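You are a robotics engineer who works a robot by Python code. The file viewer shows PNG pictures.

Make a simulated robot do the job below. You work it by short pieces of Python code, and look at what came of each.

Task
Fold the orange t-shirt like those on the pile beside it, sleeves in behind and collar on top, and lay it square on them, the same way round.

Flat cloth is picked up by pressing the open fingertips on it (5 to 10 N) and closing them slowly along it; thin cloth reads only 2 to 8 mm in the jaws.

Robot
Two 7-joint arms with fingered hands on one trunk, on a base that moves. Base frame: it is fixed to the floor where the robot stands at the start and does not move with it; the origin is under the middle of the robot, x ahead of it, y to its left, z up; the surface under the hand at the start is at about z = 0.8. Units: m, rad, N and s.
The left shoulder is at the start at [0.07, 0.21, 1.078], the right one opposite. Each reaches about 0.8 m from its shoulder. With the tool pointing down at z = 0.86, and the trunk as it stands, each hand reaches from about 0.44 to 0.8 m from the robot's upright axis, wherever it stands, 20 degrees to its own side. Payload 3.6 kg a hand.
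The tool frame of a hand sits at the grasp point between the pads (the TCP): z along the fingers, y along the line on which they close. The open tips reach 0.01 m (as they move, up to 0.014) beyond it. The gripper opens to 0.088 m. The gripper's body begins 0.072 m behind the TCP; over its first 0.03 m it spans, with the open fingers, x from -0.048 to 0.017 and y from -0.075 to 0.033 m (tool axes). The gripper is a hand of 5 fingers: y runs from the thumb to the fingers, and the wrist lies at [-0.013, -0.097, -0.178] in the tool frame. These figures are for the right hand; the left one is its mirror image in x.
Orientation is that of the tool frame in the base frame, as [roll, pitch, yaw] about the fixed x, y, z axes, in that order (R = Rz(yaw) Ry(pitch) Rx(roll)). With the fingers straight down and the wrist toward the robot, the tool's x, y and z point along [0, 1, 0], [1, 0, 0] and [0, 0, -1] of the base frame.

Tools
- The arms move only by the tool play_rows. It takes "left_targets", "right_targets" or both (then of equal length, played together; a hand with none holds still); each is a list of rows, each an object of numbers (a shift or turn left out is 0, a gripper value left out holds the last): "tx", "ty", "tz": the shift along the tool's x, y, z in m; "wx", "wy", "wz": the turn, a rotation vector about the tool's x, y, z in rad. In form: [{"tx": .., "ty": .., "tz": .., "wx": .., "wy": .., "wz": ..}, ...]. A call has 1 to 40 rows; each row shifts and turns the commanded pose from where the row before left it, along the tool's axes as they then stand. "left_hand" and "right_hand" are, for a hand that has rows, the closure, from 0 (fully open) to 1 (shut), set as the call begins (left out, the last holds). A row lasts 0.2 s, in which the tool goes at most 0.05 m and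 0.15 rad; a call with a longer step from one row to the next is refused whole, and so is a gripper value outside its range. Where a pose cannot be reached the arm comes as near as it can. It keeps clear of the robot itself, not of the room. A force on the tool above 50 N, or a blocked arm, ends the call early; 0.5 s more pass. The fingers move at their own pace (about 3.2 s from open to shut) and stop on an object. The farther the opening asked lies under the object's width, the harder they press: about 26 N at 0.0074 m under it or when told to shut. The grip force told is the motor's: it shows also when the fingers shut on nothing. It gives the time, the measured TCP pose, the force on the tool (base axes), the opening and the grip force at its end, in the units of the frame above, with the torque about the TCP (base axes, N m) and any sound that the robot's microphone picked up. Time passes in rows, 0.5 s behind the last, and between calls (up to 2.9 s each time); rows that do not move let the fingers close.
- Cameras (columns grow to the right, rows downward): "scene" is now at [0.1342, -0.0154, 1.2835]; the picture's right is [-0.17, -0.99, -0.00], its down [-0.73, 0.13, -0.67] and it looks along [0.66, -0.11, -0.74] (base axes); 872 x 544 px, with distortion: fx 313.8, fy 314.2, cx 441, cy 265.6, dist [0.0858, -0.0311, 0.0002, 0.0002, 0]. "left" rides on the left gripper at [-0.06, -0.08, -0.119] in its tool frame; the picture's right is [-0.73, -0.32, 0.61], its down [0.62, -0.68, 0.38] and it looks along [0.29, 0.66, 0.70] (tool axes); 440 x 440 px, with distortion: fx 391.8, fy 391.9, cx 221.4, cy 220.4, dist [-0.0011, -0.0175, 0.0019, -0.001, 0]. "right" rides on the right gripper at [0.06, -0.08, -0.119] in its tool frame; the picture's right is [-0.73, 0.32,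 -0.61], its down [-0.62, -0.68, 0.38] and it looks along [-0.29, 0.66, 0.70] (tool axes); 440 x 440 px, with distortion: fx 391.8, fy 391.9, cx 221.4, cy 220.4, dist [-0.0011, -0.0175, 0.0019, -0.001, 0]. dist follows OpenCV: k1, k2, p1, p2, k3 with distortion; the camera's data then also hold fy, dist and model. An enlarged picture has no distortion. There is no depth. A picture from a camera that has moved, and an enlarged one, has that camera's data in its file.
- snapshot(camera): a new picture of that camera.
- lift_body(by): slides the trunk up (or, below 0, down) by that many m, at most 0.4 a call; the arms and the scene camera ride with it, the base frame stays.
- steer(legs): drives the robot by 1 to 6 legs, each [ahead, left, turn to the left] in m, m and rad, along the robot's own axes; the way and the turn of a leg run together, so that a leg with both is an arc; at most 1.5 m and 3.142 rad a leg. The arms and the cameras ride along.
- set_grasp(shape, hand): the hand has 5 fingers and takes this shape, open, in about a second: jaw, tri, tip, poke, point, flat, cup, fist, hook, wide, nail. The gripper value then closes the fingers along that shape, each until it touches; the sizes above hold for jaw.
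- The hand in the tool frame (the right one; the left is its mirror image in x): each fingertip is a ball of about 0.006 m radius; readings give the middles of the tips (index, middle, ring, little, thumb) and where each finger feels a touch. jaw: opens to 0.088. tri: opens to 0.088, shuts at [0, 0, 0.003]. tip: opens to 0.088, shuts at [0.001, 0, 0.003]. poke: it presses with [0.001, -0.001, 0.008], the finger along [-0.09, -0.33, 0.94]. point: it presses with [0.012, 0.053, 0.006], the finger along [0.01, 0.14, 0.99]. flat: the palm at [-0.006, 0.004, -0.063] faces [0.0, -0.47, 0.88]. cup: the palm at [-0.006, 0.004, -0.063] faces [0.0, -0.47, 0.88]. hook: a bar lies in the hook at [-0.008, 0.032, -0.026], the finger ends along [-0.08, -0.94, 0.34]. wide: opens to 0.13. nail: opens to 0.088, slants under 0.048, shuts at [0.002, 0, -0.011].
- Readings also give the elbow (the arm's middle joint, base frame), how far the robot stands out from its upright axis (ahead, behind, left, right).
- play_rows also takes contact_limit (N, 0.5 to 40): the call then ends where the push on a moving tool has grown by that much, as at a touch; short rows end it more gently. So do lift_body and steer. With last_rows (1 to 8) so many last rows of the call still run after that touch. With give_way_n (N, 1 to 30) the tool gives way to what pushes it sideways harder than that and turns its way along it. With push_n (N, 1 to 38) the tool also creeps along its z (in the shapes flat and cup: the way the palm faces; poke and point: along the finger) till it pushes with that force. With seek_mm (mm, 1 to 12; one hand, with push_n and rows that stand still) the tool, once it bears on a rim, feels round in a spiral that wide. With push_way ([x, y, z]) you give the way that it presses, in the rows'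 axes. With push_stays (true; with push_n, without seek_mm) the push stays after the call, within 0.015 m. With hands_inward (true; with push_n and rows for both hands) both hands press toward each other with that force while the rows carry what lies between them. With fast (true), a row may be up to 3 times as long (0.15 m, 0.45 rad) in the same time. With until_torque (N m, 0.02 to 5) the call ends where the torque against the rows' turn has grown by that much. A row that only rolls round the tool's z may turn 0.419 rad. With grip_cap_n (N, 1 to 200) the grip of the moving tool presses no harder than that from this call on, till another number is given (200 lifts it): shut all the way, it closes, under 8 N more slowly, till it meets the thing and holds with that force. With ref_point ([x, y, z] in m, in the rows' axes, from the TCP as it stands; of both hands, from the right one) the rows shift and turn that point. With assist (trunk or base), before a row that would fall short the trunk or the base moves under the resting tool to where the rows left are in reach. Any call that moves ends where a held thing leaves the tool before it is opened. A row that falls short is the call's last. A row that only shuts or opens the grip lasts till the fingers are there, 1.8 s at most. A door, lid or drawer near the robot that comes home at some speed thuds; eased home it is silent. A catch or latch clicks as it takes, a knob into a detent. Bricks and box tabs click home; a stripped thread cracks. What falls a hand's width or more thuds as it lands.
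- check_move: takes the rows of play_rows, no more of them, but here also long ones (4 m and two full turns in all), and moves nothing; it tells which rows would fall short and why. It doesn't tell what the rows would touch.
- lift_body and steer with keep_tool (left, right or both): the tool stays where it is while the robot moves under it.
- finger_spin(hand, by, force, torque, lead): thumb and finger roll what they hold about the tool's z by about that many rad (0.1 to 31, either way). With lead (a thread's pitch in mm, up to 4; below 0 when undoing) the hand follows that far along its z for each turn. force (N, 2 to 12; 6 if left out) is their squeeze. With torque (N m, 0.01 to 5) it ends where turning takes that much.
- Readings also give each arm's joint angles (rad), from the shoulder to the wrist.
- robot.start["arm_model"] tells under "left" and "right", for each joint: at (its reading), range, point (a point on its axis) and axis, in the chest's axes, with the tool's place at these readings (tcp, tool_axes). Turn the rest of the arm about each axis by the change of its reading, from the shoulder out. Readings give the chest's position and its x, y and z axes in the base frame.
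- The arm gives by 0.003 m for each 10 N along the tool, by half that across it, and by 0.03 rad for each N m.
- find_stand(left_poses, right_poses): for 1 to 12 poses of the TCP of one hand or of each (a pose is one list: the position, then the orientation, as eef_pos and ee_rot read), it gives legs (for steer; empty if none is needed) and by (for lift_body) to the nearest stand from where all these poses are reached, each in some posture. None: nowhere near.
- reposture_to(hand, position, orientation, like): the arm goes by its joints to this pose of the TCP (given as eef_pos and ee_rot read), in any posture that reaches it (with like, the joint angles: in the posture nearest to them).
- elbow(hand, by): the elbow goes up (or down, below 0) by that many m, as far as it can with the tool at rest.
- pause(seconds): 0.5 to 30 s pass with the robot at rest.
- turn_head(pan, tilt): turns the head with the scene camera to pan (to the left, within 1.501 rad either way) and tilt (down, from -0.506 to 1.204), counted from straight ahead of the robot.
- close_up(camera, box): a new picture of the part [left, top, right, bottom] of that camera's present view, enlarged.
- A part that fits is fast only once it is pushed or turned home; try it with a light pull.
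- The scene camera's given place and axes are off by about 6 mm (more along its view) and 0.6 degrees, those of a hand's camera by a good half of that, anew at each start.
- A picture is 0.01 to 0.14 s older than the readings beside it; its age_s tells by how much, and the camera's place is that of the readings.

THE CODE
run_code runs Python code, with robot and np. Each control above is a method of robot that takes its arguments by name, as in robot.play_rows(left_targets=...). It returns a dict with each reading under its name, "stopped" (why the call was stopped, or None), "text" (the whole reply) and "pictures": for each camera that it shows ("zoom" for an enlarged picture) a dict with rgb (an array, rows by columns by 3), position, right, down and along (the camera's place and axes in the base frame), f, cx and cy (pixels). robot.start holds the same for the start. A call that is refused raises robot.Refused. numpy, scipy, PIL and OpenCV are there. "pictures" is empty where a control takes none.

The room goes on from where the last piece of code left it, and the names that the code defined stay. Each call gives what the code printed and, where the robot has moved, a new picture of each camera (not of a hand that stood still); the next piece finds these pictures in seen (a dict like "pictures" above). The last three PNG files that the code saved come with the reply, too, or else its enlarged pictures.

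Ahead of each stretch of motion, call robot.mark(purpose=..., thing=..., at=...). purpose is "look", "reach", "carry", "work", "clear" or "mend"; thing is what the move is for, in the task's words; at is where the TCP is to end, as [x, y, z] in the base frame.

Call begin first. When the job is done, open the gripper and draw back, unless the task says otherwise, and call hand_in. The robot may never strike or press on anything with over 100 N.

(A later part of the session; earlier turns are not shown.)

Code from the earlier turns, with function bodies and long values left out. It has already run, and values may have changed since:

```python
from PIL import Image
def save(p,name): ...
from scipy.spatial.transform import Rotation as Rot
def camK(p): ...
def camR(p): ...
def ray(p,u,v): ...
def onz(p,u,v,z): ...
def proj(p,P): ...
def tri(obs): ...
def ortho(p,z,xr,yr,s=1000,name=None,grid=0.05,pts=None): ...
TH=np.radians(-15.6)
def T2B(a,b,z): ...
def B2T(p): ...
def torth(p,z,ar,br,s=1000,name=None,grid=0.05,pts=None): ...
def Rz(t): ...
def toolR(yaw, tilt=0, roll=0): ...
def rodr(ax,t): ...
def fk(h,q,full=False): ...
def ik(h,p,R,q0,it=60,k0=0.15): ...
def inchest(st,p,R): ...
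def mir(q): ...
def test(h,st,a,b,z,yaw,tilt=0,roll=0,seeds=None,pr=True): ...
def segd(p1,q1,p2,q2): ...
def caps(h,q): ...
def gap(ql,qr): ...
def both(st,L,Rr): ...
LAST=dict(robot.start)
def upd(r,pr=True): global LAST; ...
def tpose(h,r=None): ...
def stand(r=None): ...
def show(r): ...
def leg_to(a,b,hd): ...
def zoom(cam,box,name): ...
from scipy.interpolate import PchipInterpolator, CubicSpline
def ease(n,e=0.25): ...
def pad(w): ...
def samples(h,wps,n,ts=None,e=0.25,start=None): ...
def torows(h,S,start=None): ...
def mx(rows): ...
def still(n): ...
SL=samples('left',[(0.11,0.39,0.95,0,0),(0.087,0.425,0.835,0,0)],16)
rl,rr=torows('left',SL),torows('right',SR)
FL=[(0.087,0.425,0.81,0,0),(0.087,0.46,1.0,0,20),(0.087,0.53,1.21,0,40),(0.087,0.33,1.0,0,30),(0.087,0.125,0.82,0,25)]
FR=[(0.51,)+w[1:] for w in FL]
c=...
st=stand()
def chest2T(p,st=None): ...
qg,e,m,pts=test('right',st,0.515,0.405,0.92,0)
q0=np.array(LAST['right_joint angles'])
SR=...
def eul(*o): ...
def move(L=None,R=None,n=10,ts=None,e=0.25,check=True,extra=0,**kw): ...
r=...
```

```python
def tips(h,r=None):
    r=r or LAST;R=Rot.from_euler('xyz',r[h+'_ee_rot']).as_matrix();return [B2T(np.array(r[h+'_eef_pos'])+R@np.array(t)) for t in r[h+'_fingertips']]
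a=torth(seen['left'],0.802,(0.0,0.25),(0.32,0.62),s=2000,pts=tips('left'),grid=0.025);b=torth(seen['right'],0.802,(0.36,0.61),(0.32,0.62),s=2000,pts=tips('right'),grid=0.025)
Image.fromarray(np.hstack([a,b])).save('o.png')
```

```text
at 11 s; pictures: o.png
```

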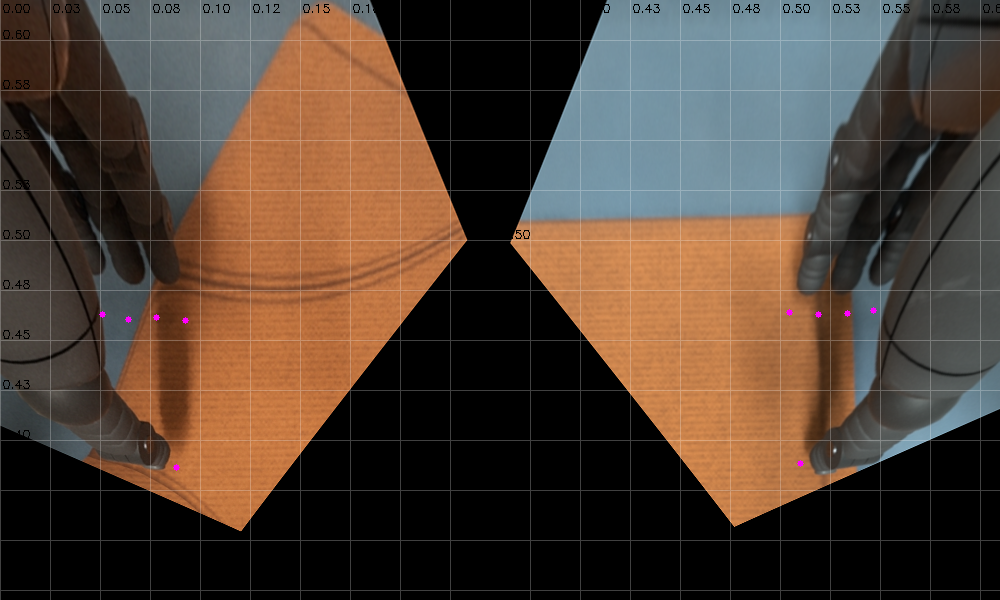

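```python
robot.mark(purpose='reach',thing='orange t-shirt, pinch on the far fold line',at=T2B(0.091,0.427,0.81).tolist())
r=move(L=[(0.091,0.427,0.818,0,0),(0.091,0.427,0.802,0,0)],R=[(0.509,0.428,0.818,0,0),(0.509,0.428,0.802,0,0)],n=7,e=0,contact_limit=4)
r=upd(robot.play_rows(left_targets=still(4),right_targets=still(4),push_n=7))
print(r['text'][:1500])
```

```text
t 13.1 stopped stopped in row 7 (right hand): the force on the tool changed by as much as was asked; the commanded pose now lies on the row's line, as far along as the tool got stand [ 0.306 -0.282  0.302  1.177]
  l [0.091, 0.427, 0.812, -0.317, -0.206, -0.115] F [0.3, -0.2, 0.4] w 0.0598 g 0.0 q [1.42, 0.37, -2.05, 0.79, 1.41, -0.52, 0.7]
  r [0.509, 0.428, 0.812, 0.084, 0.023, 0.115] F [-0.3, 0.8, 2.7] w 0.0631 g 0.0 q [1.19, 0.4, -1.43, 0.8, 0.96, -0.74, 0.6]
t 14.5 stopped None stand [ 0.306 -0.282  0.302  1.177]
  l [0.091, 0.427, 0.811, -0.202, 0.206, -0.115] F [1.1, 0.6, 7.3] w 0.0632 g 0.1 q [1.41, 0.36, -2.05, 0.78, 1.41, -0.52, 0.7]
  r [0.509, 0.428, 0.812, 0.085, 0.32, 0.0] F [-0.3, 1.4, 7.2] w 0.0626 g 0.0 q [1.18, 0.4, -1.43, 0.79, 0.96, -0.74, 0.6]
t: 14.5
left_eef_pos: [0.8487, -0.0118, 0.8108]
left_ee_rot: [3.138, 0.002, 1.295]
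left_force: [1.1, 0.6, 7.3]
left_mean force: [0.57, 0.89, 5.27]
left_moment: [0.01, 0.12, 0.0]
left_gripper_width: 0.0632
left_grasp_force: 0.1
left_shape: jaw
left_fingertips: [[-0.0052, 0.0371, 0.0027], [0.0092, 0.0377, 0.0024], [0.0231, 0.0366, 0.0001], [0.0361, 0.0394, -0.0123], [0.0005, -0.0372, 0.0028]]
left_joint angles: [1.41, 0.361, -2.053, 0.775, 1.408, -0.517, 0.705]
left_elbow: [0.53, 0.163, 1.117]
right_eef_pos: [0.7374, -0.4144, 0.812]
right_ee_rot: [3.136, 0.0, 1.3]
right_force: [-0.3, 1.4, 7.2]
right_mean force: [-0.25, 0.33, 5.14]
right_moment: [-0.22, -0.1, -0.01]
right_gripper_width: 0.0626
right_grasp_force: 0.0
right_shape: jaw
right_fingertips: [[0.0055, 0.0381, 0.004], [-0.0094, 0.0371, 0.0034], [-0.0238, 0.0373, 0.0001], [-0.0365, 0.039, -0.0122], [-0.0001, -0.0374, 0.003]]
right_joint angles: [1.185, 0.398, -1.428, 0.789, 0.963, -0.735, 0.595]
right_elbow: [0.357, -0.408, 1.071]
left joints allow a turn about the tool's z of: [0.0, -0.698]
right joints allow a turn about the tool's z of: [0.698, -0.349]
trunk travel left (down, up): [-0.713, 0.227]
robot x, y, heading: [0.1079, -0.028, -0.267]
stands out: [0.77, 0.27, 0.37, 0.37]
chest position: [0.1074, -0.0259, 1.1773]
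chest axes: [[0.9642, -0.265, -0.0019], [0.265, 0.9642, -0.0001], [0.0018, -0.0004, 1.0]]
head pan, tilt: [-0.169, 0.833]
at 15 s; pictures: scene, right, left
```

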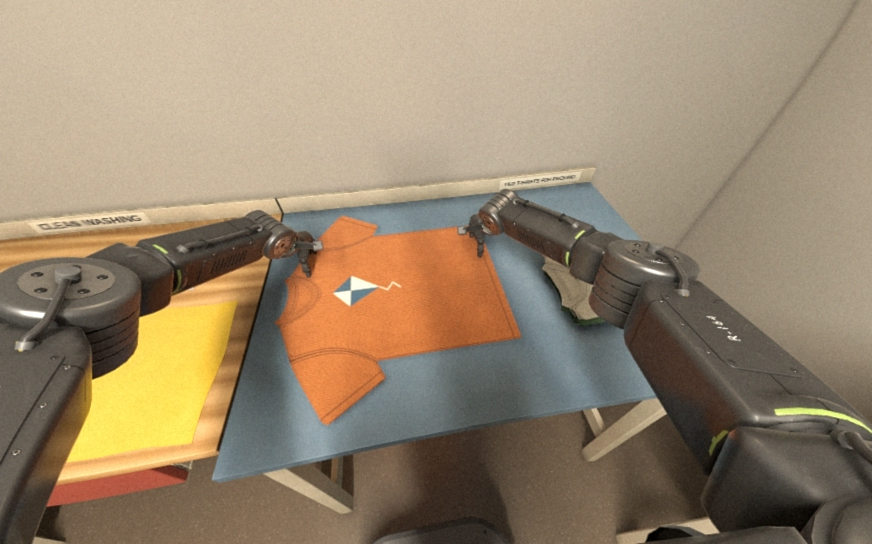

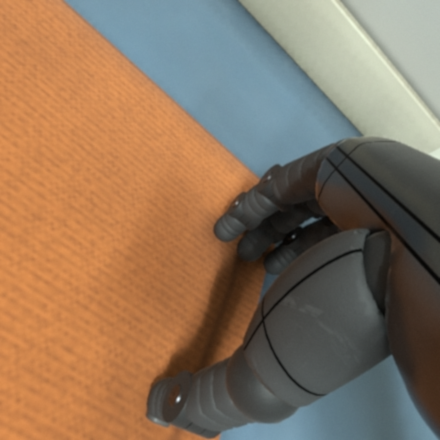

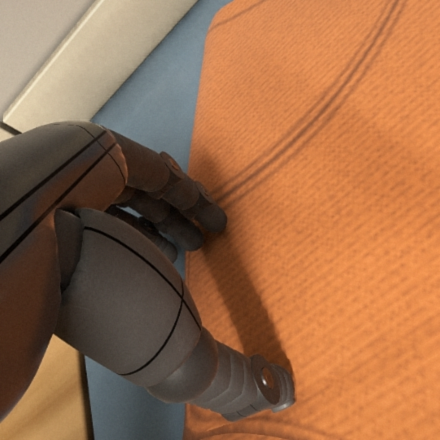

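```python
r=upd(robot.play_rows(left_targets=still(13),right_targets=still(13),push_n=7,left_hand=1.0,right_hand=1.0))
print([l for l in r['text'].split('\n') if 'touch' in l or 'fingertips' in l or 'feel' in l])
```

```text
t 20.3 stopped None stand [ 0.306 -0.282  0.302  1.177]
  l [0.092, 0.426, 0.812, -0.316, 0.091, -0.115] F [-1.0, 0.5, 6.6] w 0.0 g 25.8 q [1.41, 0.36, -2.04, 0.78, 1.4, -0.52, 0.7]
  r [0.509, 0.427, 0.812, -0.315, 0.206, -0.401] F [-0.3, 1.4, 7.3] w 0.0 g 25.5 q [1.19, 0.4, -1.43, 0.8, 0.95, -0.74, 0.61]
['left_fingertips: [[-0.0052, 0.0033, 0.0039], [0.0093, 0.0013, 0.0038], [0.0226, -0.0003, 0.0005], [0.0368, -0.0007, -0.0099], [-0.0008, -0.0091, 0.0046]]', 'right_fingertips: [[0.0061, 0.0035, 0.0038], [-0.0085, 0.0038, 0.0031], [-0.0232, -0.0008, 0.0002], [-0.0356, 0.0003, -0.0108], [-0.0005, -0.0098, 0.0023]]']
at 20 s; pictures: scene, right, left
```

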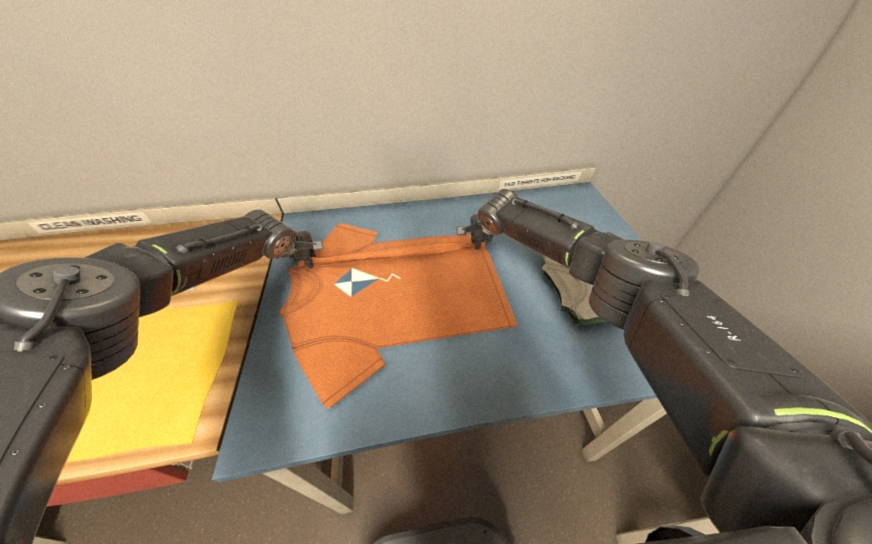

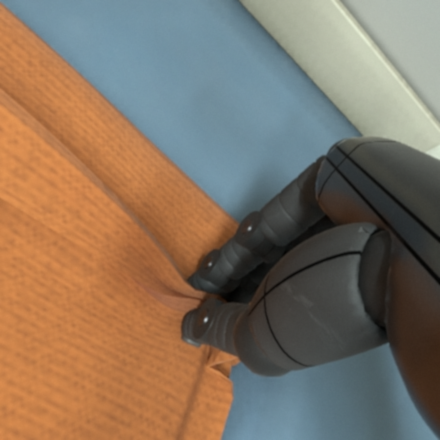

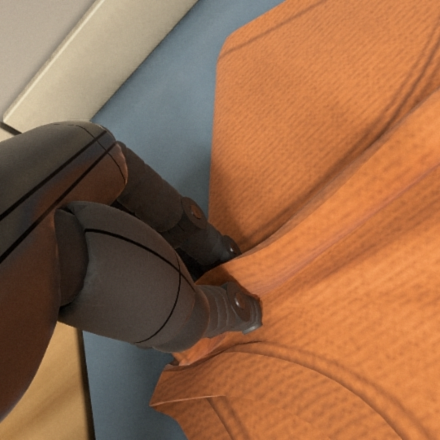

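```python
Z=zoom('scene',[270,195,530,415],'z1.png');torth(Z,0.802,(0,0.6),(0,0.62),s=1300,name='o.png')
a=zoom('right',[130,230,300,400],'z2.png');b=zoom('left',[130,210,330,410],'z2.png')
Image.fromarray(np.hstack([a['rgb'],b['rgb']])).save('z2.png')
print(r['text'])
```

```text
t: 20.3
left_eef_pos: [0.8478, -0.0119, 0.8118]
left_ee_rot: [3.14, 0.002, 1.293]
left_force: [-1.0, 0.5, 6.6]
left_mean force: [-0.89, 0.26, 6.86]
left_moment: [0.02, 0.06, -0.01]
left_gripper_width: 0.0
left_grasp_force: 25.8
left_shape: jaw
left_fingertips: [[-0.0052, 0.0033, 0.0039], [0.0093, 0.0013, 0.0038], [0.0226, -0.0003, 0.0005], [0.0368, -0.0007, -0.0099], [-0.0008, -0.0091, 0.0046]]
left_joint angles: [1.408, 0.363, -2.042, 0.777, 1.405, -0.524, 0.698]
left_elbow: [0.53, 0.164, 1.116]
right_eef_pos: [0.7366, -0.4141, 0.8124]
right_ee_rot: [3.138, 0.007, 1.293]
right_force: [-0.3, 1.4, 7.3]
right_mean force: [-0.76, 1.16, 6.75]
right_moment: [0.02, -0.06, 0.0]
right_gripper_width: 0.0
right_grasp_force: 25.5
right_shape: jaw
right_fingertips: [[0.0061, 0.0035, 0.0038], [-0.0085, 0.0038, 0.0031], [-0.0232, -0.0008, 0.0002], [-0.0356, 0.0003, -0.0108], [-0.0005, -0.0098, 0.0023]]
right_joint angles: [1.187, 0.398, -1.429, 0.796, 0.948, -0.745, 0.614]
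right_elbow: [0.357, -0.408, 1.071]
left joints allow a turn about the tool's z of: [0.0, -0.698]
right joints allow a turn about the tool's z of: [0.698, -0.349]
trunk travel left (down, up): [-0.713, 0.227]
robot x, y, heading: [0.1079, -0.028, -0.267]
stands out: [0.75, 0.27, 0.37, 0.37]
chest position: [0.1068, -0.0256, 1.1773]
chest axes: [[0.9643, -0.265, -0.0013], [0.265, 0.9643, -0.0002], [0.0013, -0.0002, 1.0]]
head pan, tilt: [-0.169, 0.833]
at 20 s; pictures: z1.png, o.png, z2.png
```

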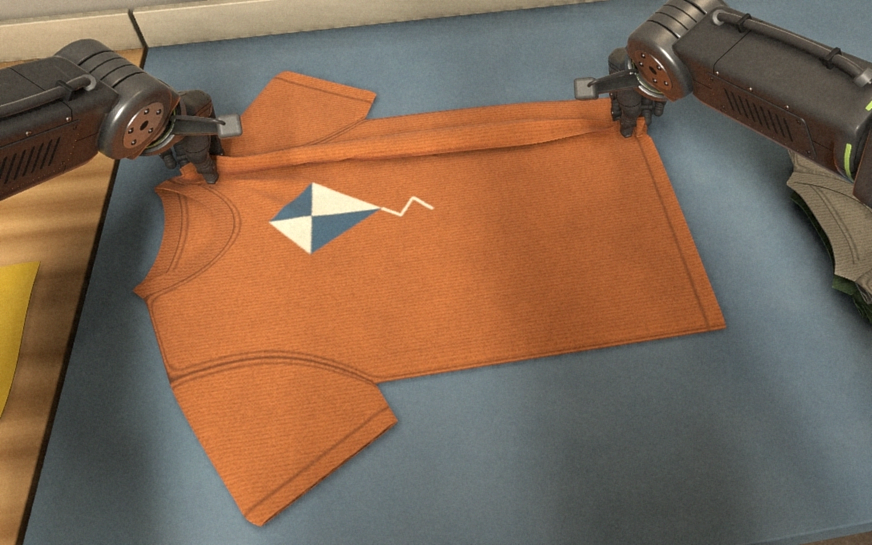

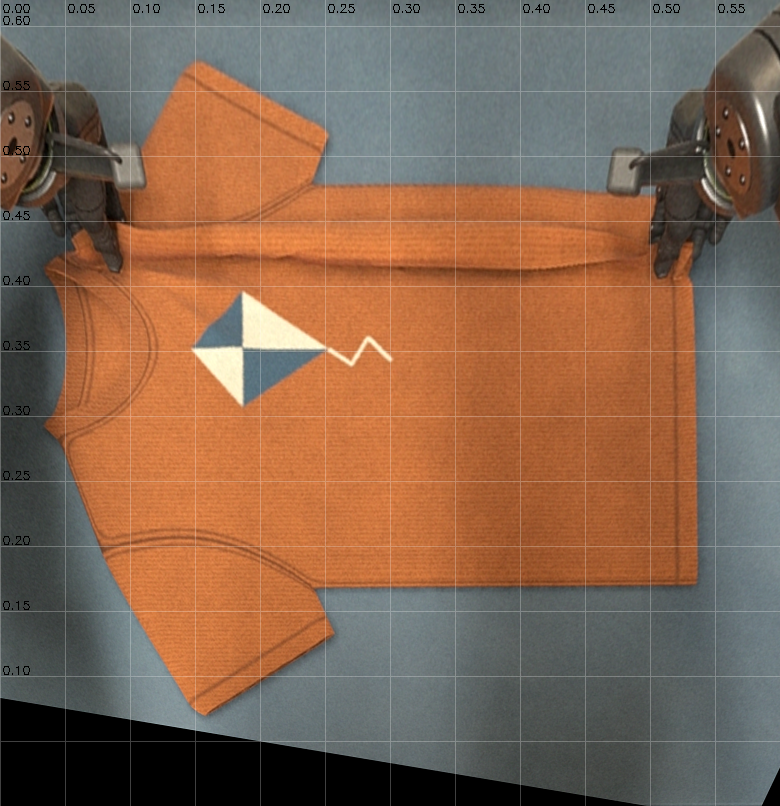

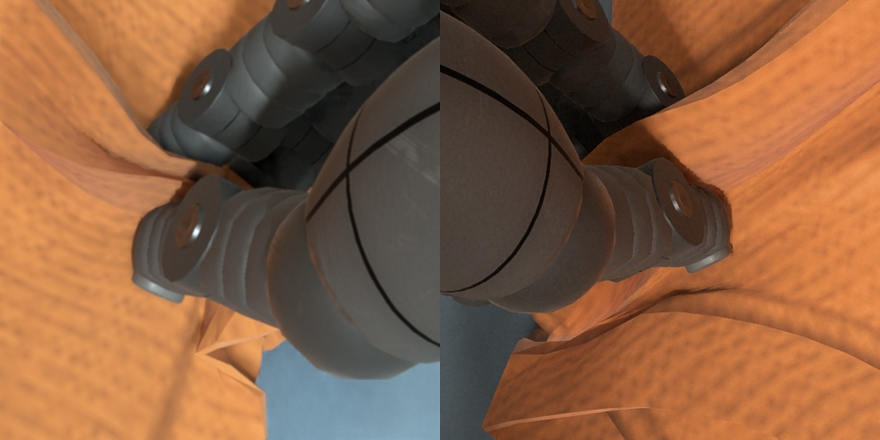

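```python
aL,aR=0.090,0.511
W=[(0.435,0.88,0,6),(0.47,1.03,0,22),(0.53,1.19,0,35)]
robot.mark(purpose='work',thing='orange t-shirt: turn over and fold the first side',at=T2B(aR,0.53,1.19).tolist())
r=move(L=[(aL,)+w for w in W],R=[(aR,)+w for w in W],n=22,extra=2)
Z=zoom('scene',[230,60,590,400],'z1.png')
```

```text
t 26.4 stopped None stand [ 0.306 -0.282  0.302  1.178]
  l [0.089, 0.53, 1.186, 0.411, 34.984, -0.07] F [-0.9, -1.4, -1.4] w 0.0 g 26.0 q [1.9, 0.41, -1.96, 0.85, 1.13, -0.5, 0.9]
  r [0.513, 0.53, 1.187, -0.087, 34.927, 0.0] F [-1.0, 1.1, -0.1] w 0.0 g 26.1 q [1.64, 0.43, -1.29, 0.86, 0.77, -0.72, 0.65]
at 27 s; pictures: scene, right, left, z1.png
```

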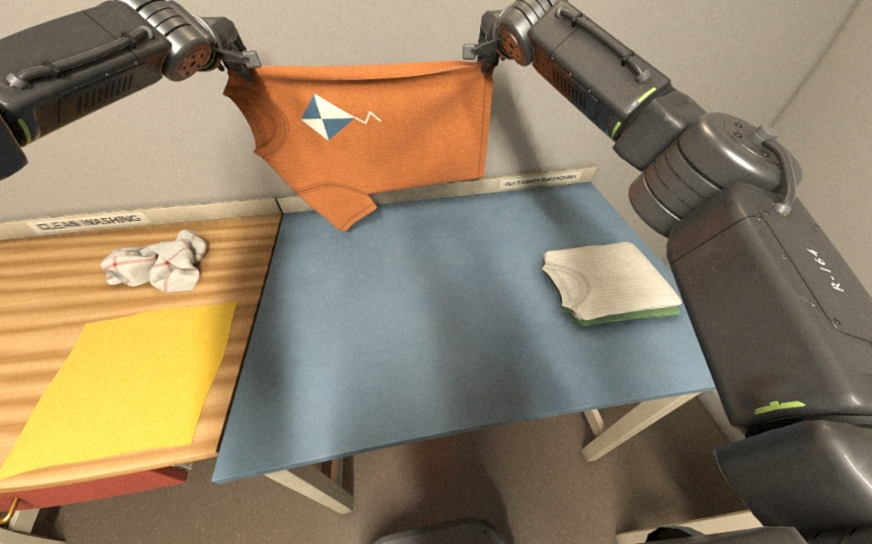

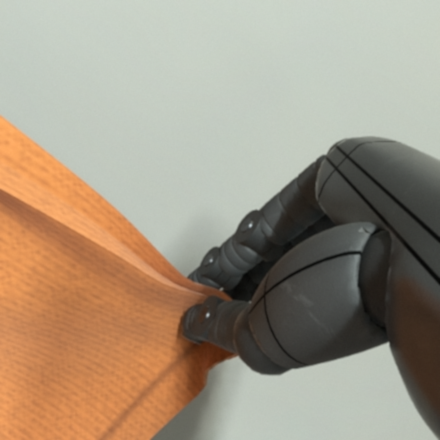

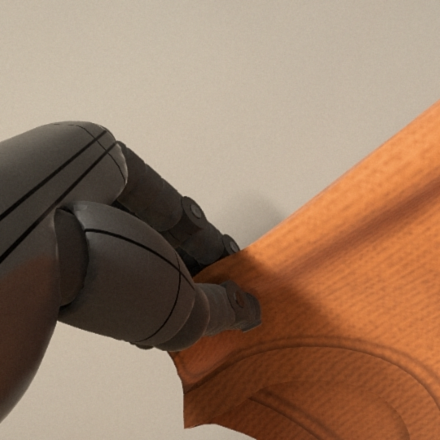

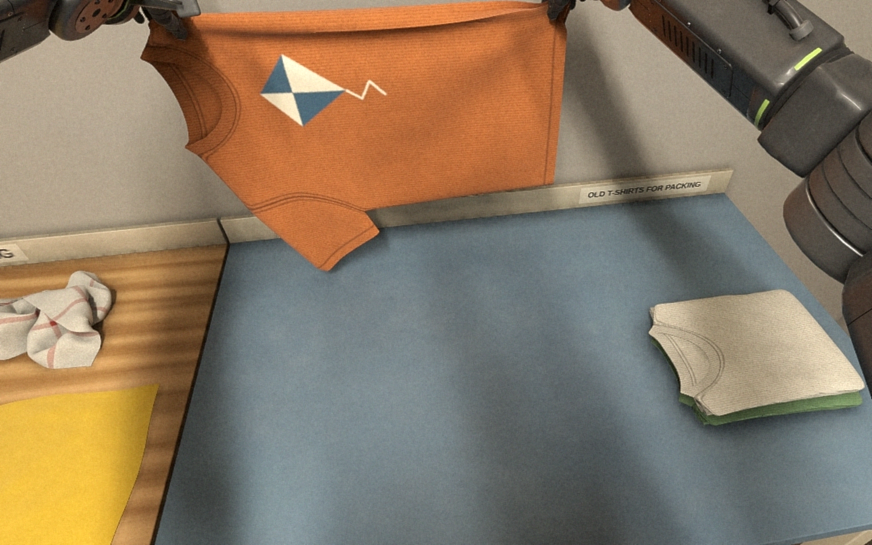

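```python
W=[(0.49,1.15,0,35),(0.41,1.07,0,34),(0.29,0.96,0,31),(0.19,0.88,0,28),(0.135,0.845,0,26)]
robot.mark(purpose='work',thing='orange t-shirt: lay it face down with the first side folded',at=T2B(aR,0.13,0.82).tolist())
r=move(L=[(aL,)+w for w in W],R=[(aR,)+w for w in W],n=26,e=0.18,extra=1)
Z=zoom('scene',[230,210,590,470],'z1.png');torth(Z,0.802,(0,0.62),(0,0.62),s=1300,name='o.png');
```

```text
t 33.3 stopped None stand [ 0.306 -0.282  0.302  1.177]
  l [0.088, 0.134, 0.846, -0.201, 26.218, 0.128] F [-0.4, -1.3, -0.5] w 0.0 g 26.0 q [1.16, 1.15, -2.07, 2.36, -0.42, -1.27, 1.91]
  r [0.512, 0.135, 0.845, 0.029, 26.332, 0.384] F [-0.3, 0.9, 0.5] w 0.0 g 26.2 q [0.66, 1.17, -1.52, 2.36, -0.43, -1.21, 1.72]
at 33 s; pictures: scene, right, left, z1.png, o.png
```

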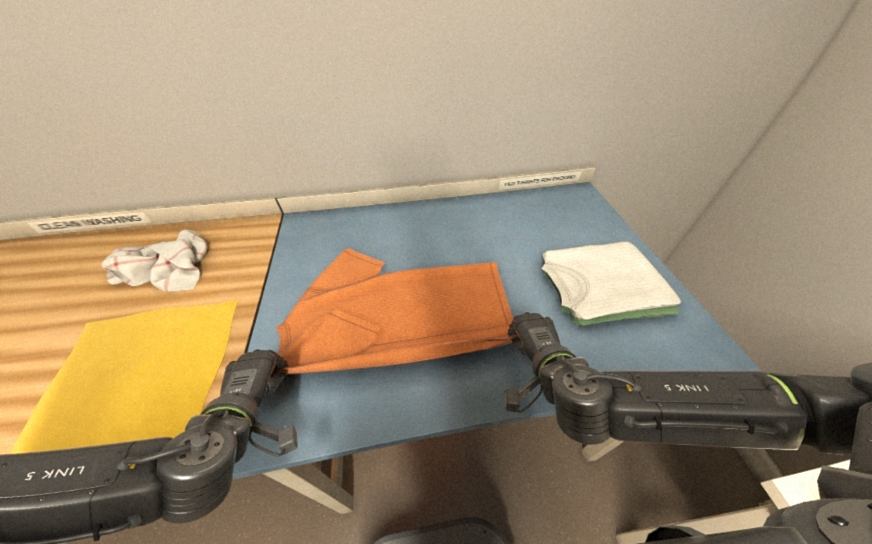

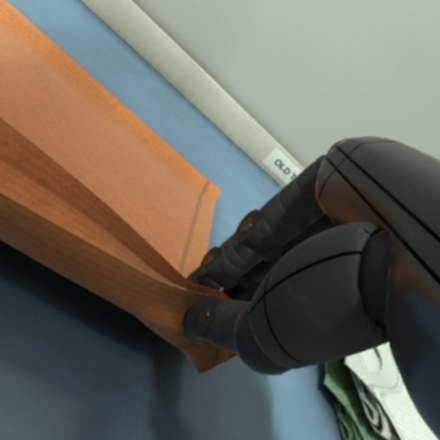

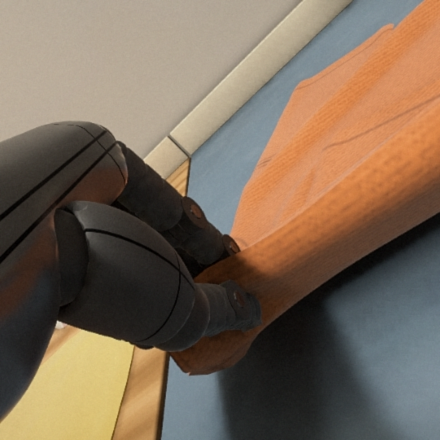

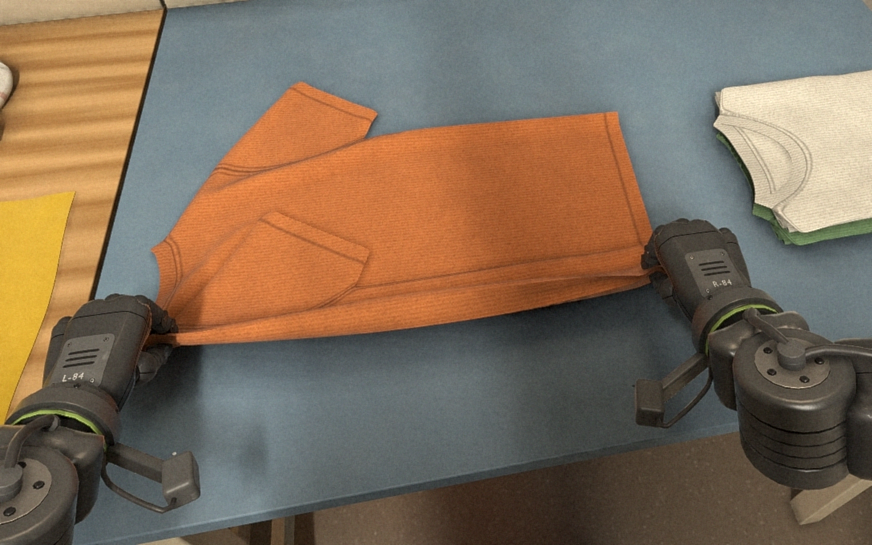

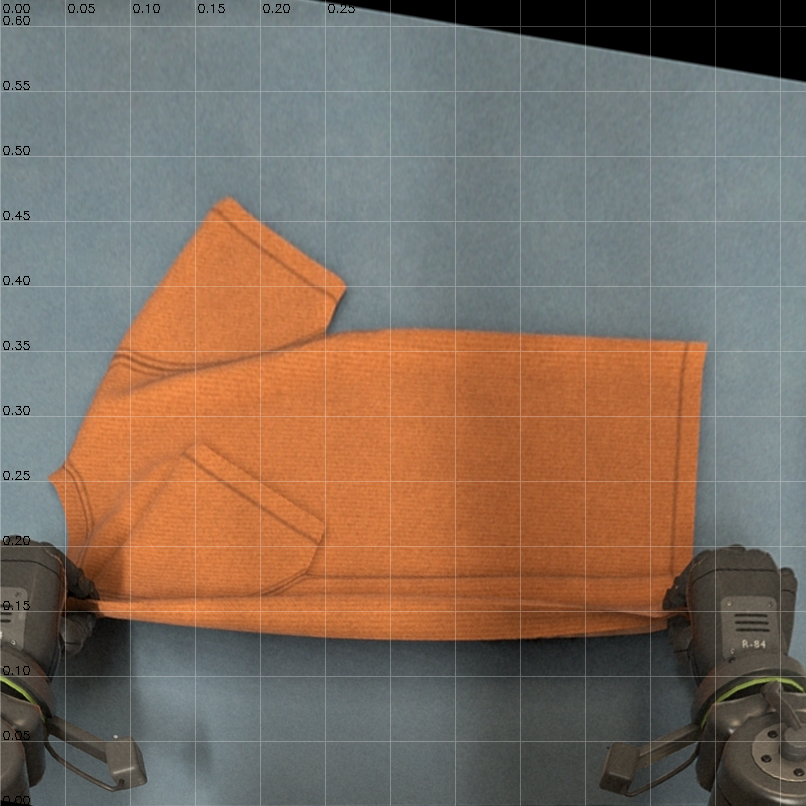

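```python
Z=zoom('scene',[265,235,425,385],'z1.png');Z=zoom('scene',[410,250,560,380],'z2.png')
a=zoom('left',[140,0,440,400],'z3.png')
for w in [(0.115,0.825,0,24),(0.105,0.818,0,22),(0.09,0.818,0,20)]:
    print(w,robot.check_move(left_targets=torows('left',samples('left',[(aL,)+w],4)),right_targets=torows('right',samples('right',[(aR,)+w],4)))['text'][:330])
```

```text
(0.115, 0.825, 0, 24) every row is in reach
left fingertips at the last pose, as now bent (base frame): [[0.553, 0.067, 0.823], [0.555, 0.081, 0.822], [0.555, 0.096, 0.824], [0.555, 0.109, 0.834], [0.543, 0.075, 0.819]]
right fingertips at the last pose, as now bent (base frame): [[0.442, -0.328, 0.823], [0.437, -0.342, 0.822], [0.429, -0.354, 0.824]
(0.105, 0.818, 0, 22) every row is in reach
left fingertips at the last pose, as now bent (base frame): [[0.543, 0.07, 0.816], [0.545, 0.084, 0.815], [0.545, 0.099, 0.817], [0.546, 0.112, 0.827], [0.533, 0.078, 0.812]]
right fingertips at the last pose, as now bent (base frame): [[0.433, -0.325, 0.815], [0.428, -0.339, 0.815], [0.419, -0.352, 0.817],
(0.09, 0.818, 0, 20) every row is in reach
left fingertips at the last pose, as now bent (base frame): [[0.529, 0.074, 0.816], [0.531, 0.088, 0.815], [0.531, 0.103, 0.817], [0.532, 0.116, 0.827], [0.519, 0.082, 0.813]]
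right fingertips at the last pose, as now bent (base frame): [[0.418, -0.321, 0.815], [0.413, -0.335, 0.815], [0.404, -0.348, 0.818]
at 33 s; pictures: scene, z1.png, z2.png, z3.png
```

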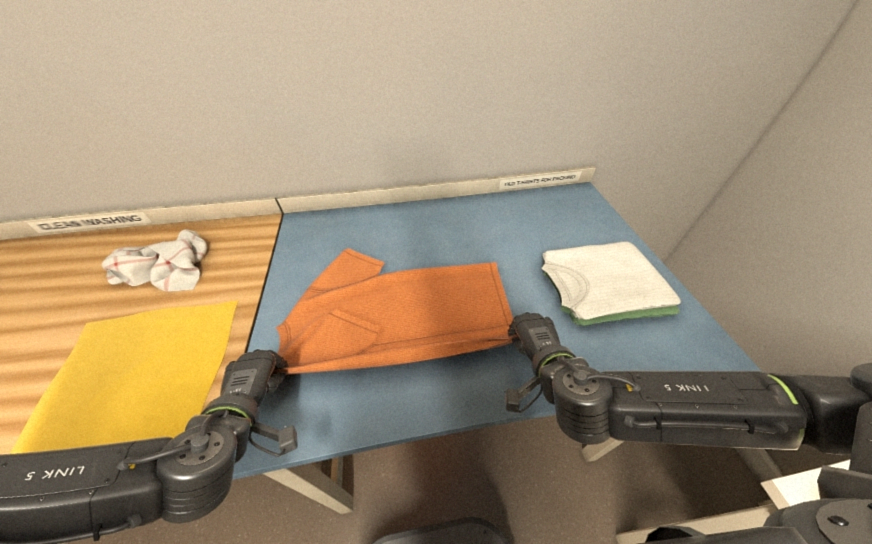

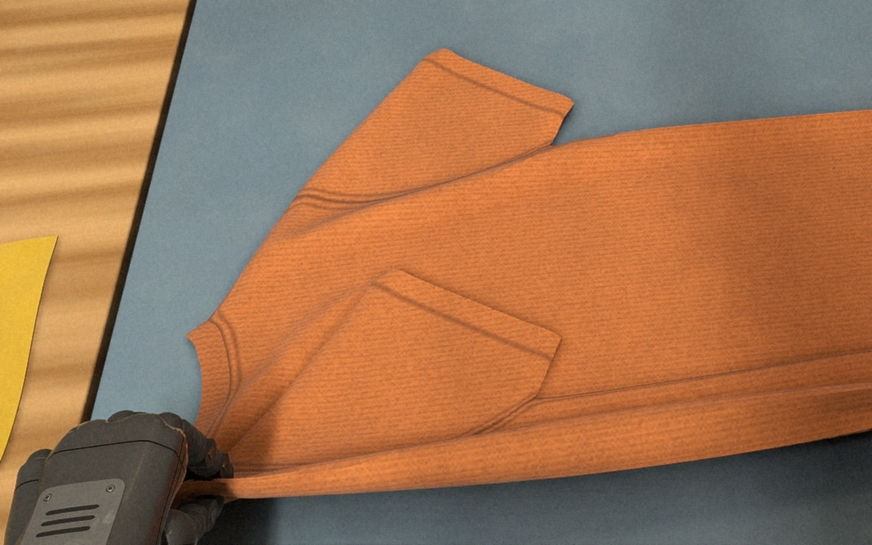

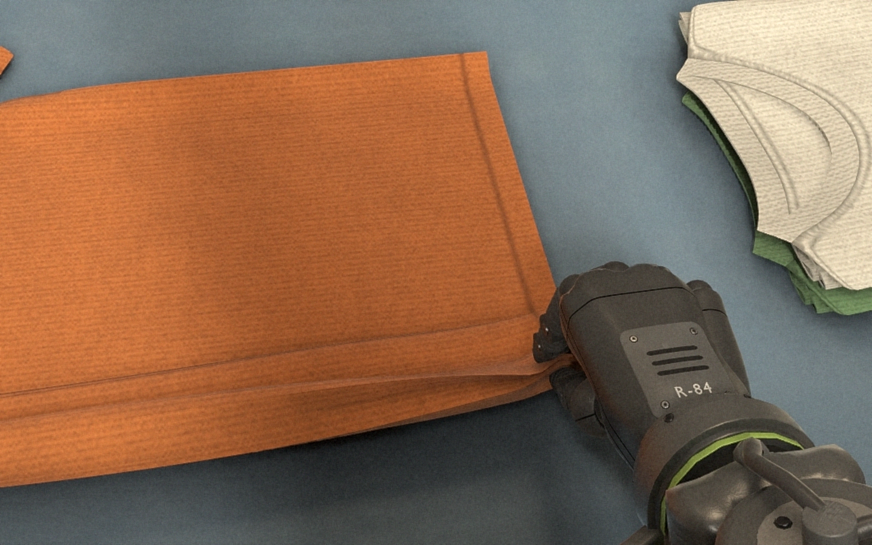

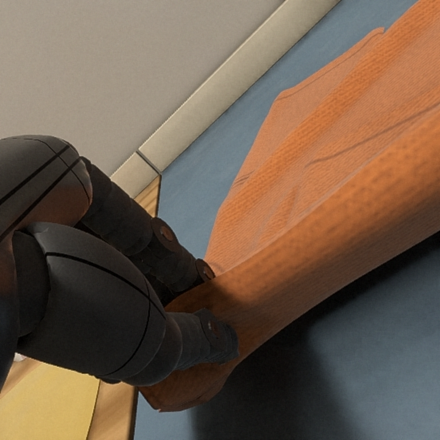

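```python
W=[(0.112,0.83,0,25),(0.102,0.820,0,24)]
r=move(L=[(aL,)+w for w in W],R=[(aR,)+w for w in W],n=6)
robot.mark(purpose='clear',thing='orange t-shirt',at=T2B(aR,0.10,0.90).tolist())
r=upd(robot.play_rows(left_targets=still(4),right_targets=still(4),left_hand=0.65,right_hand=0.65))
Z=zoom('scene',[230,210,590,470],'z1.png')
for w in [(0.08,0.825,0,20),(0.07,0.85,0,12)]:
    print(w,robot.check_move(left_targets=torows('left',samples('left',[(aL-0.02,)+w],4)),right_targets=torows('right',samples('right',[(aR+0.02,)+w],4)))['text'][:330])
```

```text
t 34.9 stopped None stand [ 0.306 -0.282  0.302  1.177]
  l [0.09, 0.102, 0.82, -0.202, 23.869, 0.0] F [-0.2, -0.9, -0.1] w 0.0 g 25.6 q [1.02, 1.15, -2.05, 2.36, -0.5, -1.3, 1.92]
  r [0.512, 0.102, 0.82, 0.192, 23.582, -0.125] F [-0.8, 0.4, 0.8] w 0.0 g 26.2 q [0.58, 1.17, -1.56, 2.37, -0.5, -1.24, 1.74]
t 36.5 stopped None stand [ 0.306 -0.282  0.302  1.177]
  l [0.089, 0.102, 0.82, -0.202, 23.869, 0.0] F [0.0, -0.1, -0.2] w 0.031 g 0.0 q [1.02, 1.15, -2.05, 2.36, -0.5, -1.3, 1.92]
  r [0.512, 0.102, 0.82, 0.192, 23.525, -0.125] F [-1.1, -0.3, 0.2] w 0.0317 g 0.1 q [0.58, 1.17, -1.56, 2.37, -0.5, -1.24, 1.74]
(0.08, 0.825, 0, 20) every row is in reach
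left fingertips at the last pose, as now bent (base frame): [[0.539, 0.091, 0.829], [0.543, 0.105, 0.829], [0.546, 0.118, 0.831], [0.547, 0.131, 0.842], [0.501, 0.107, 0.815]]
right fingertips at the last pose, as now bent (base frame): [[0.419, -0.342, 0.83], [0.414, -0.356, 0.829], [0.41, -0.369, 0.832], 
(0.07, 0.85, 0, 12) left hand would fall short: row 4 (row 4: joint 4 at its end (1 is at the shoulder); short by 0.008 m and 0.035 rad; the last pose is in reach with the trunk moved by 0.05 m; with assist the robot looks for a place from which the rows are in reach)
right hand would fall short: row 4 (row 4: joint 4 at its end (1 is at the should
at 37 s; pictures: scene, right, left, z1.png
```

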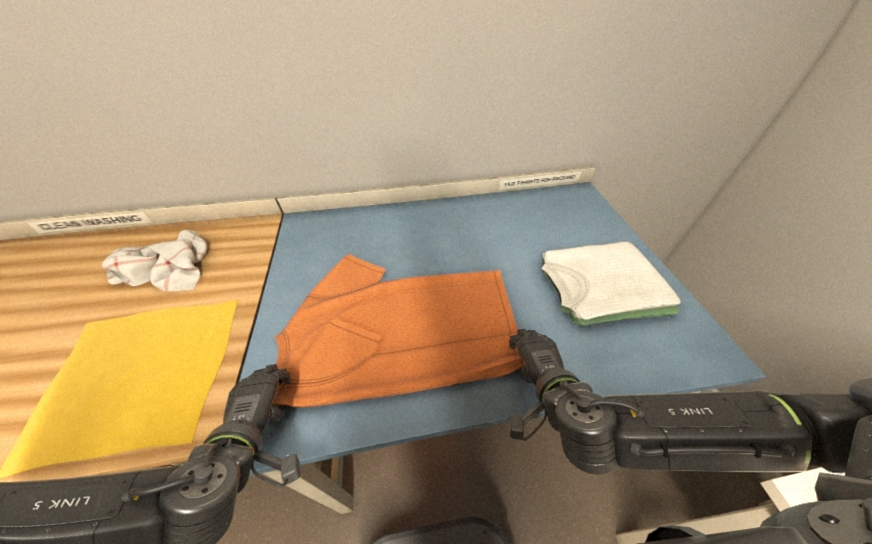

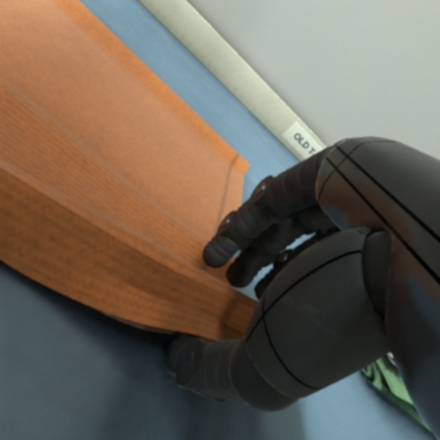

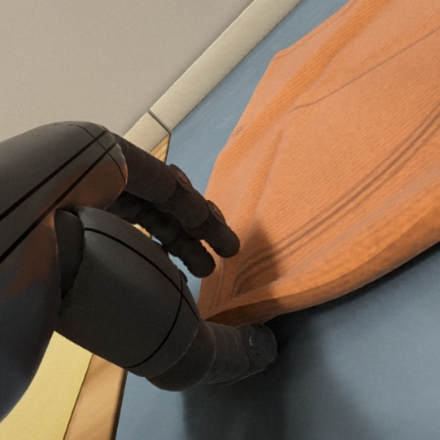

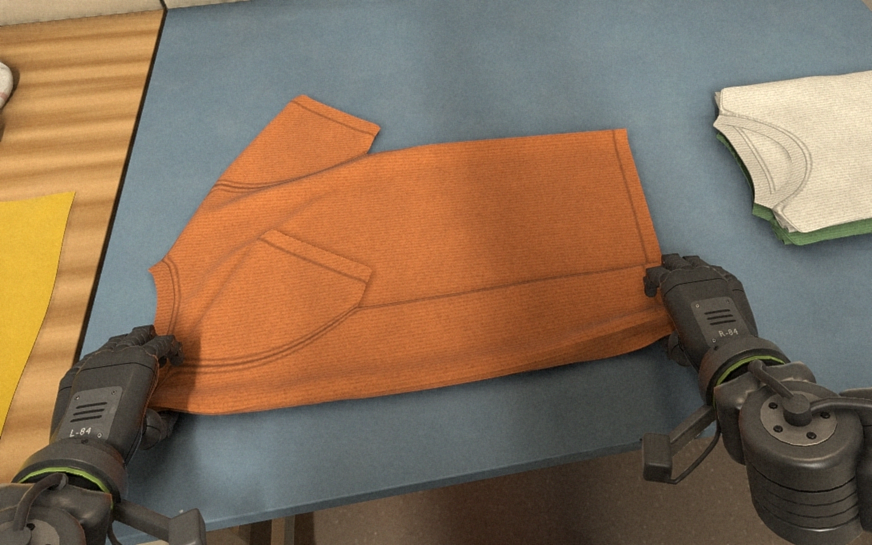

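```python
L=[(0.062,0.084,0.823,0,22),(0.045,0.088,0.835,0,19),(0.055,0.15,0.885,0,10),(0.11,0.29,0.915,0,3),(0.15,0.39,0.90,0,0)]
R=[(0.540,0.084,0.823,0,22),(0.558,0.088,0.835,0,19),(0.555,0.14,0.885,0,10),(0.535,0.23,0.915,0,3),(0.52,0.29,0.90,0,0)]
robot.mark(purpose='reach',thing='orange t-shirt, far sleeve and far hem corner',at=T2B(0.15,0.39,0.90).tolist())
r=move(L=L,R=R,n=22,ts=[0,0.17,0.28,0.5,0.78,1],e=0.15,left_hand=0.55,right_hand=0.55)
Z=zoom('scene',[250,225,560,445],'z1.png');torth(Z,0.803,(0,0.62),(0,0.52),s=1500,name='o.png');
```

```text
t 41.6 stopped None stand [ 0.306 -0.282  0.302  1.178]
  l [0.15, 0.39, 0.899, -0.03, 0.091, 0.115] F [-0.4, 0.3, 0.3] w 0.0394 g 0.1 q [1.5, 0.51, -1.78, 1.26, 1.02, -0.9, 1.01]
  r [0.52, 0.289, 0.901, 0.026, 0.32, 0.172] F [-0.6, 0.5, 0.4] w 0.0389 g 0.1 q [1.15, 0.91, -1.33, 1.81, 0.76, -1.14, 1.01]
at 42 s; pictures: scene, right, left, z1.png, o.png
```

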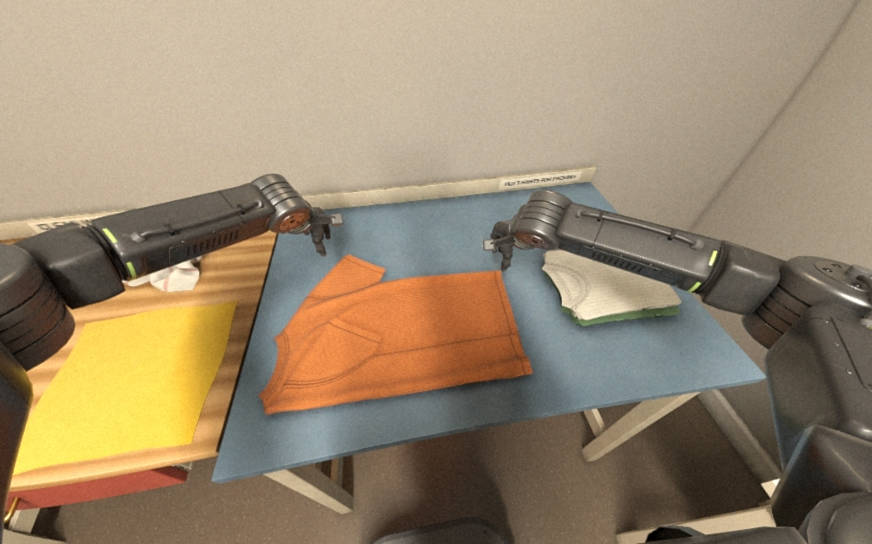

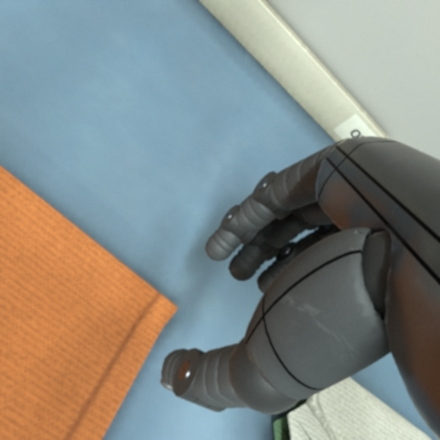

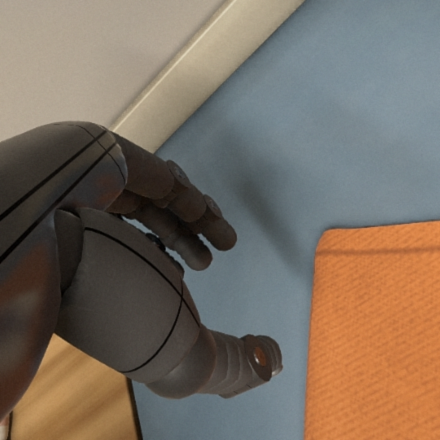

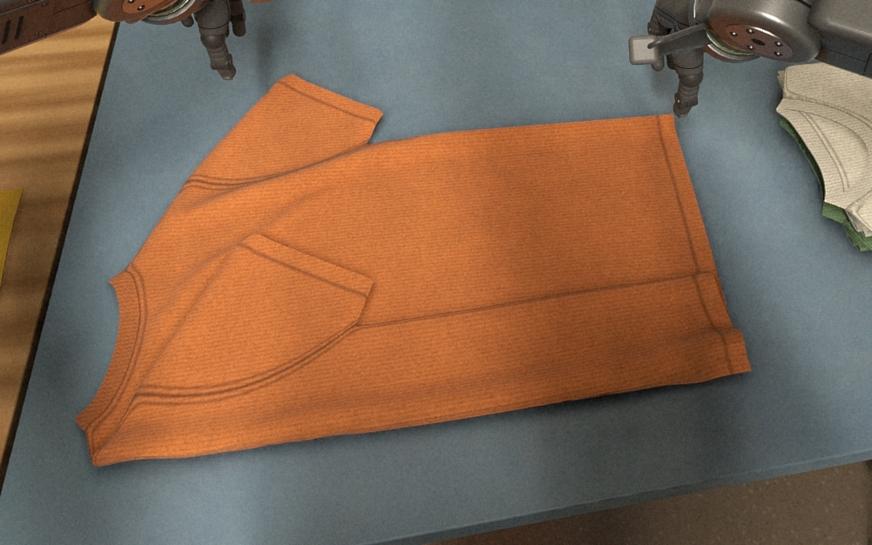

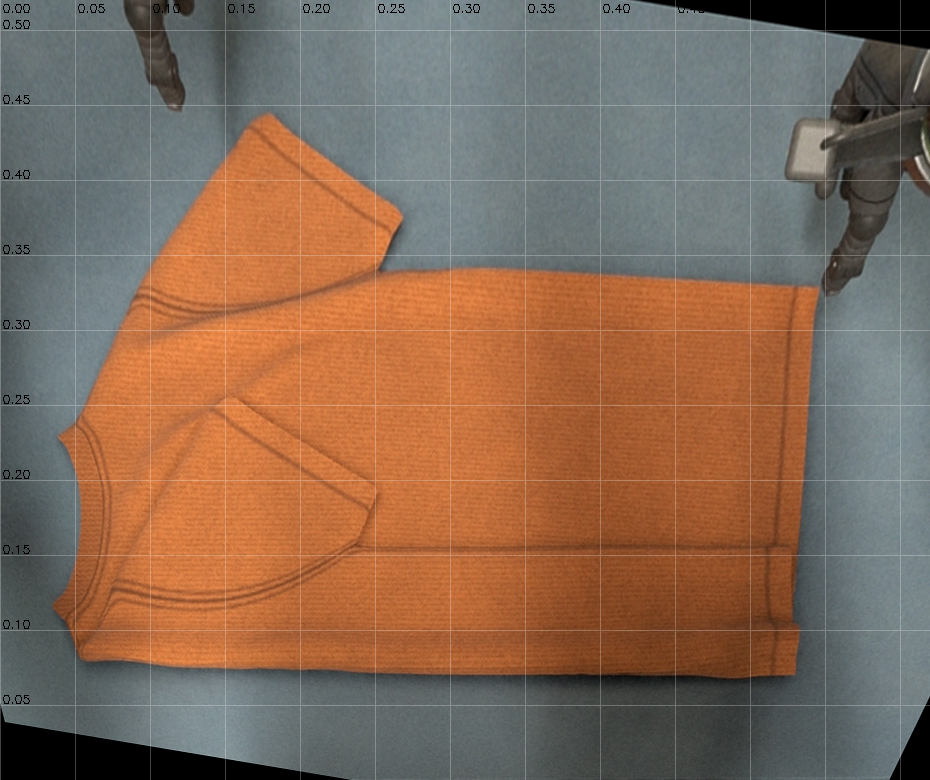

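```python
Z=zoom('scene',[440,315,550,395],'z1.png');Z=zoom('scene',[280,245,420,345],'z2.png');Z=zoom('scene',[250,335,380,425],'z3.png')
```

```text
at 42 s; pictures: z1.png, z2.png, z3.png
```

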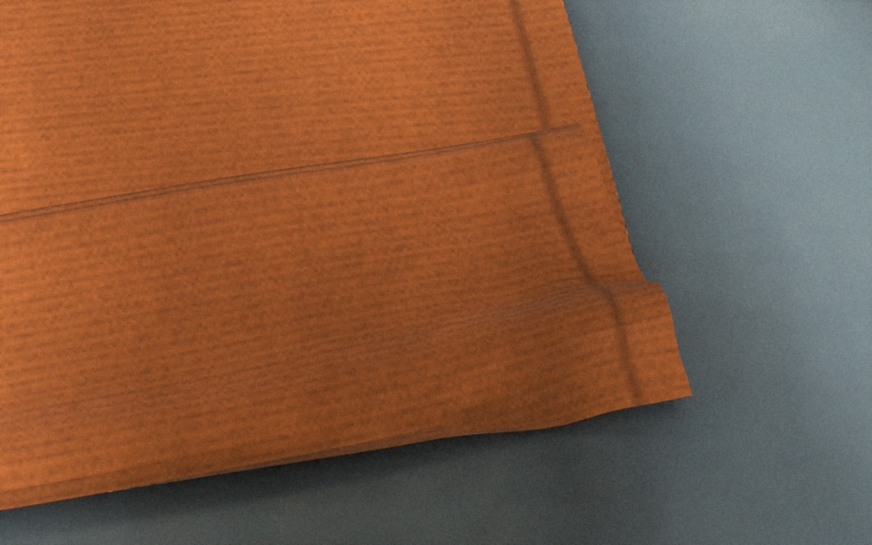

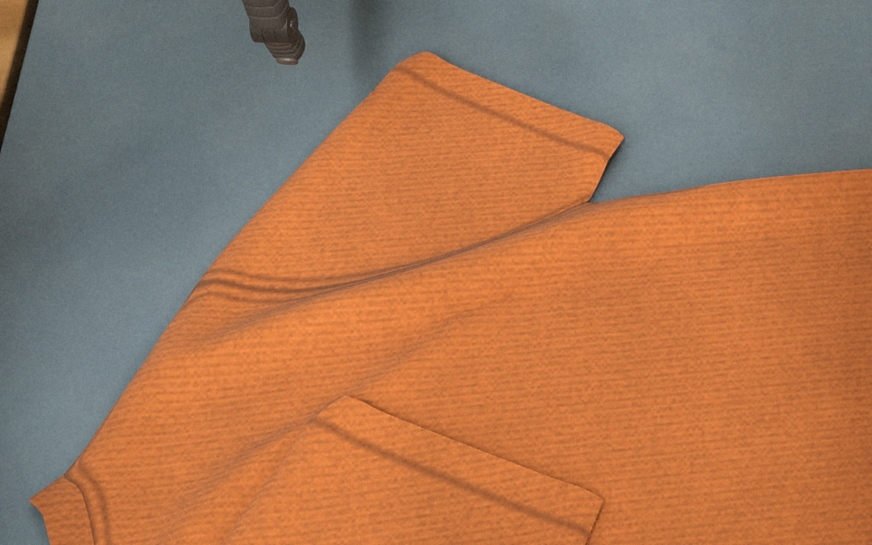

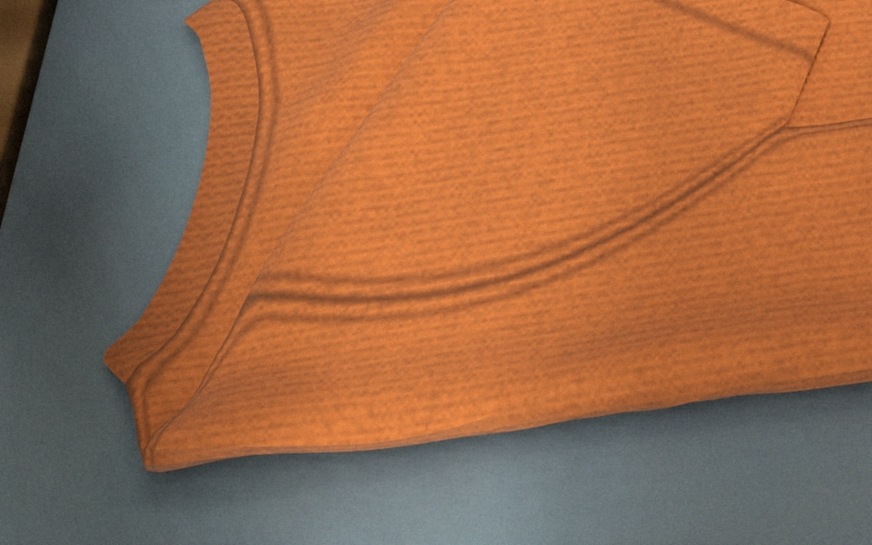

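```python
print(B2T(onz(seen['right'],177,309,0.802)).round(4),B2T(onz(seen['left'],322,229,0.802)).round(4))
a=torth(seen['left'],0.802,(0.08,0.33),(0.25,0.5),s=2000,grid=0.025);b=torth(seen['right'],0.802,(0.36,0.61),(0.2,0.45),s=2000,grid=0.025)
Image.fromarray(np.hstack([a,b])).save('o.png')
```

```text
[0.5491 0.3292 0.802 ] [0.1806 0.4507 0.802 ]
at 42 s; pictures: o.png
```

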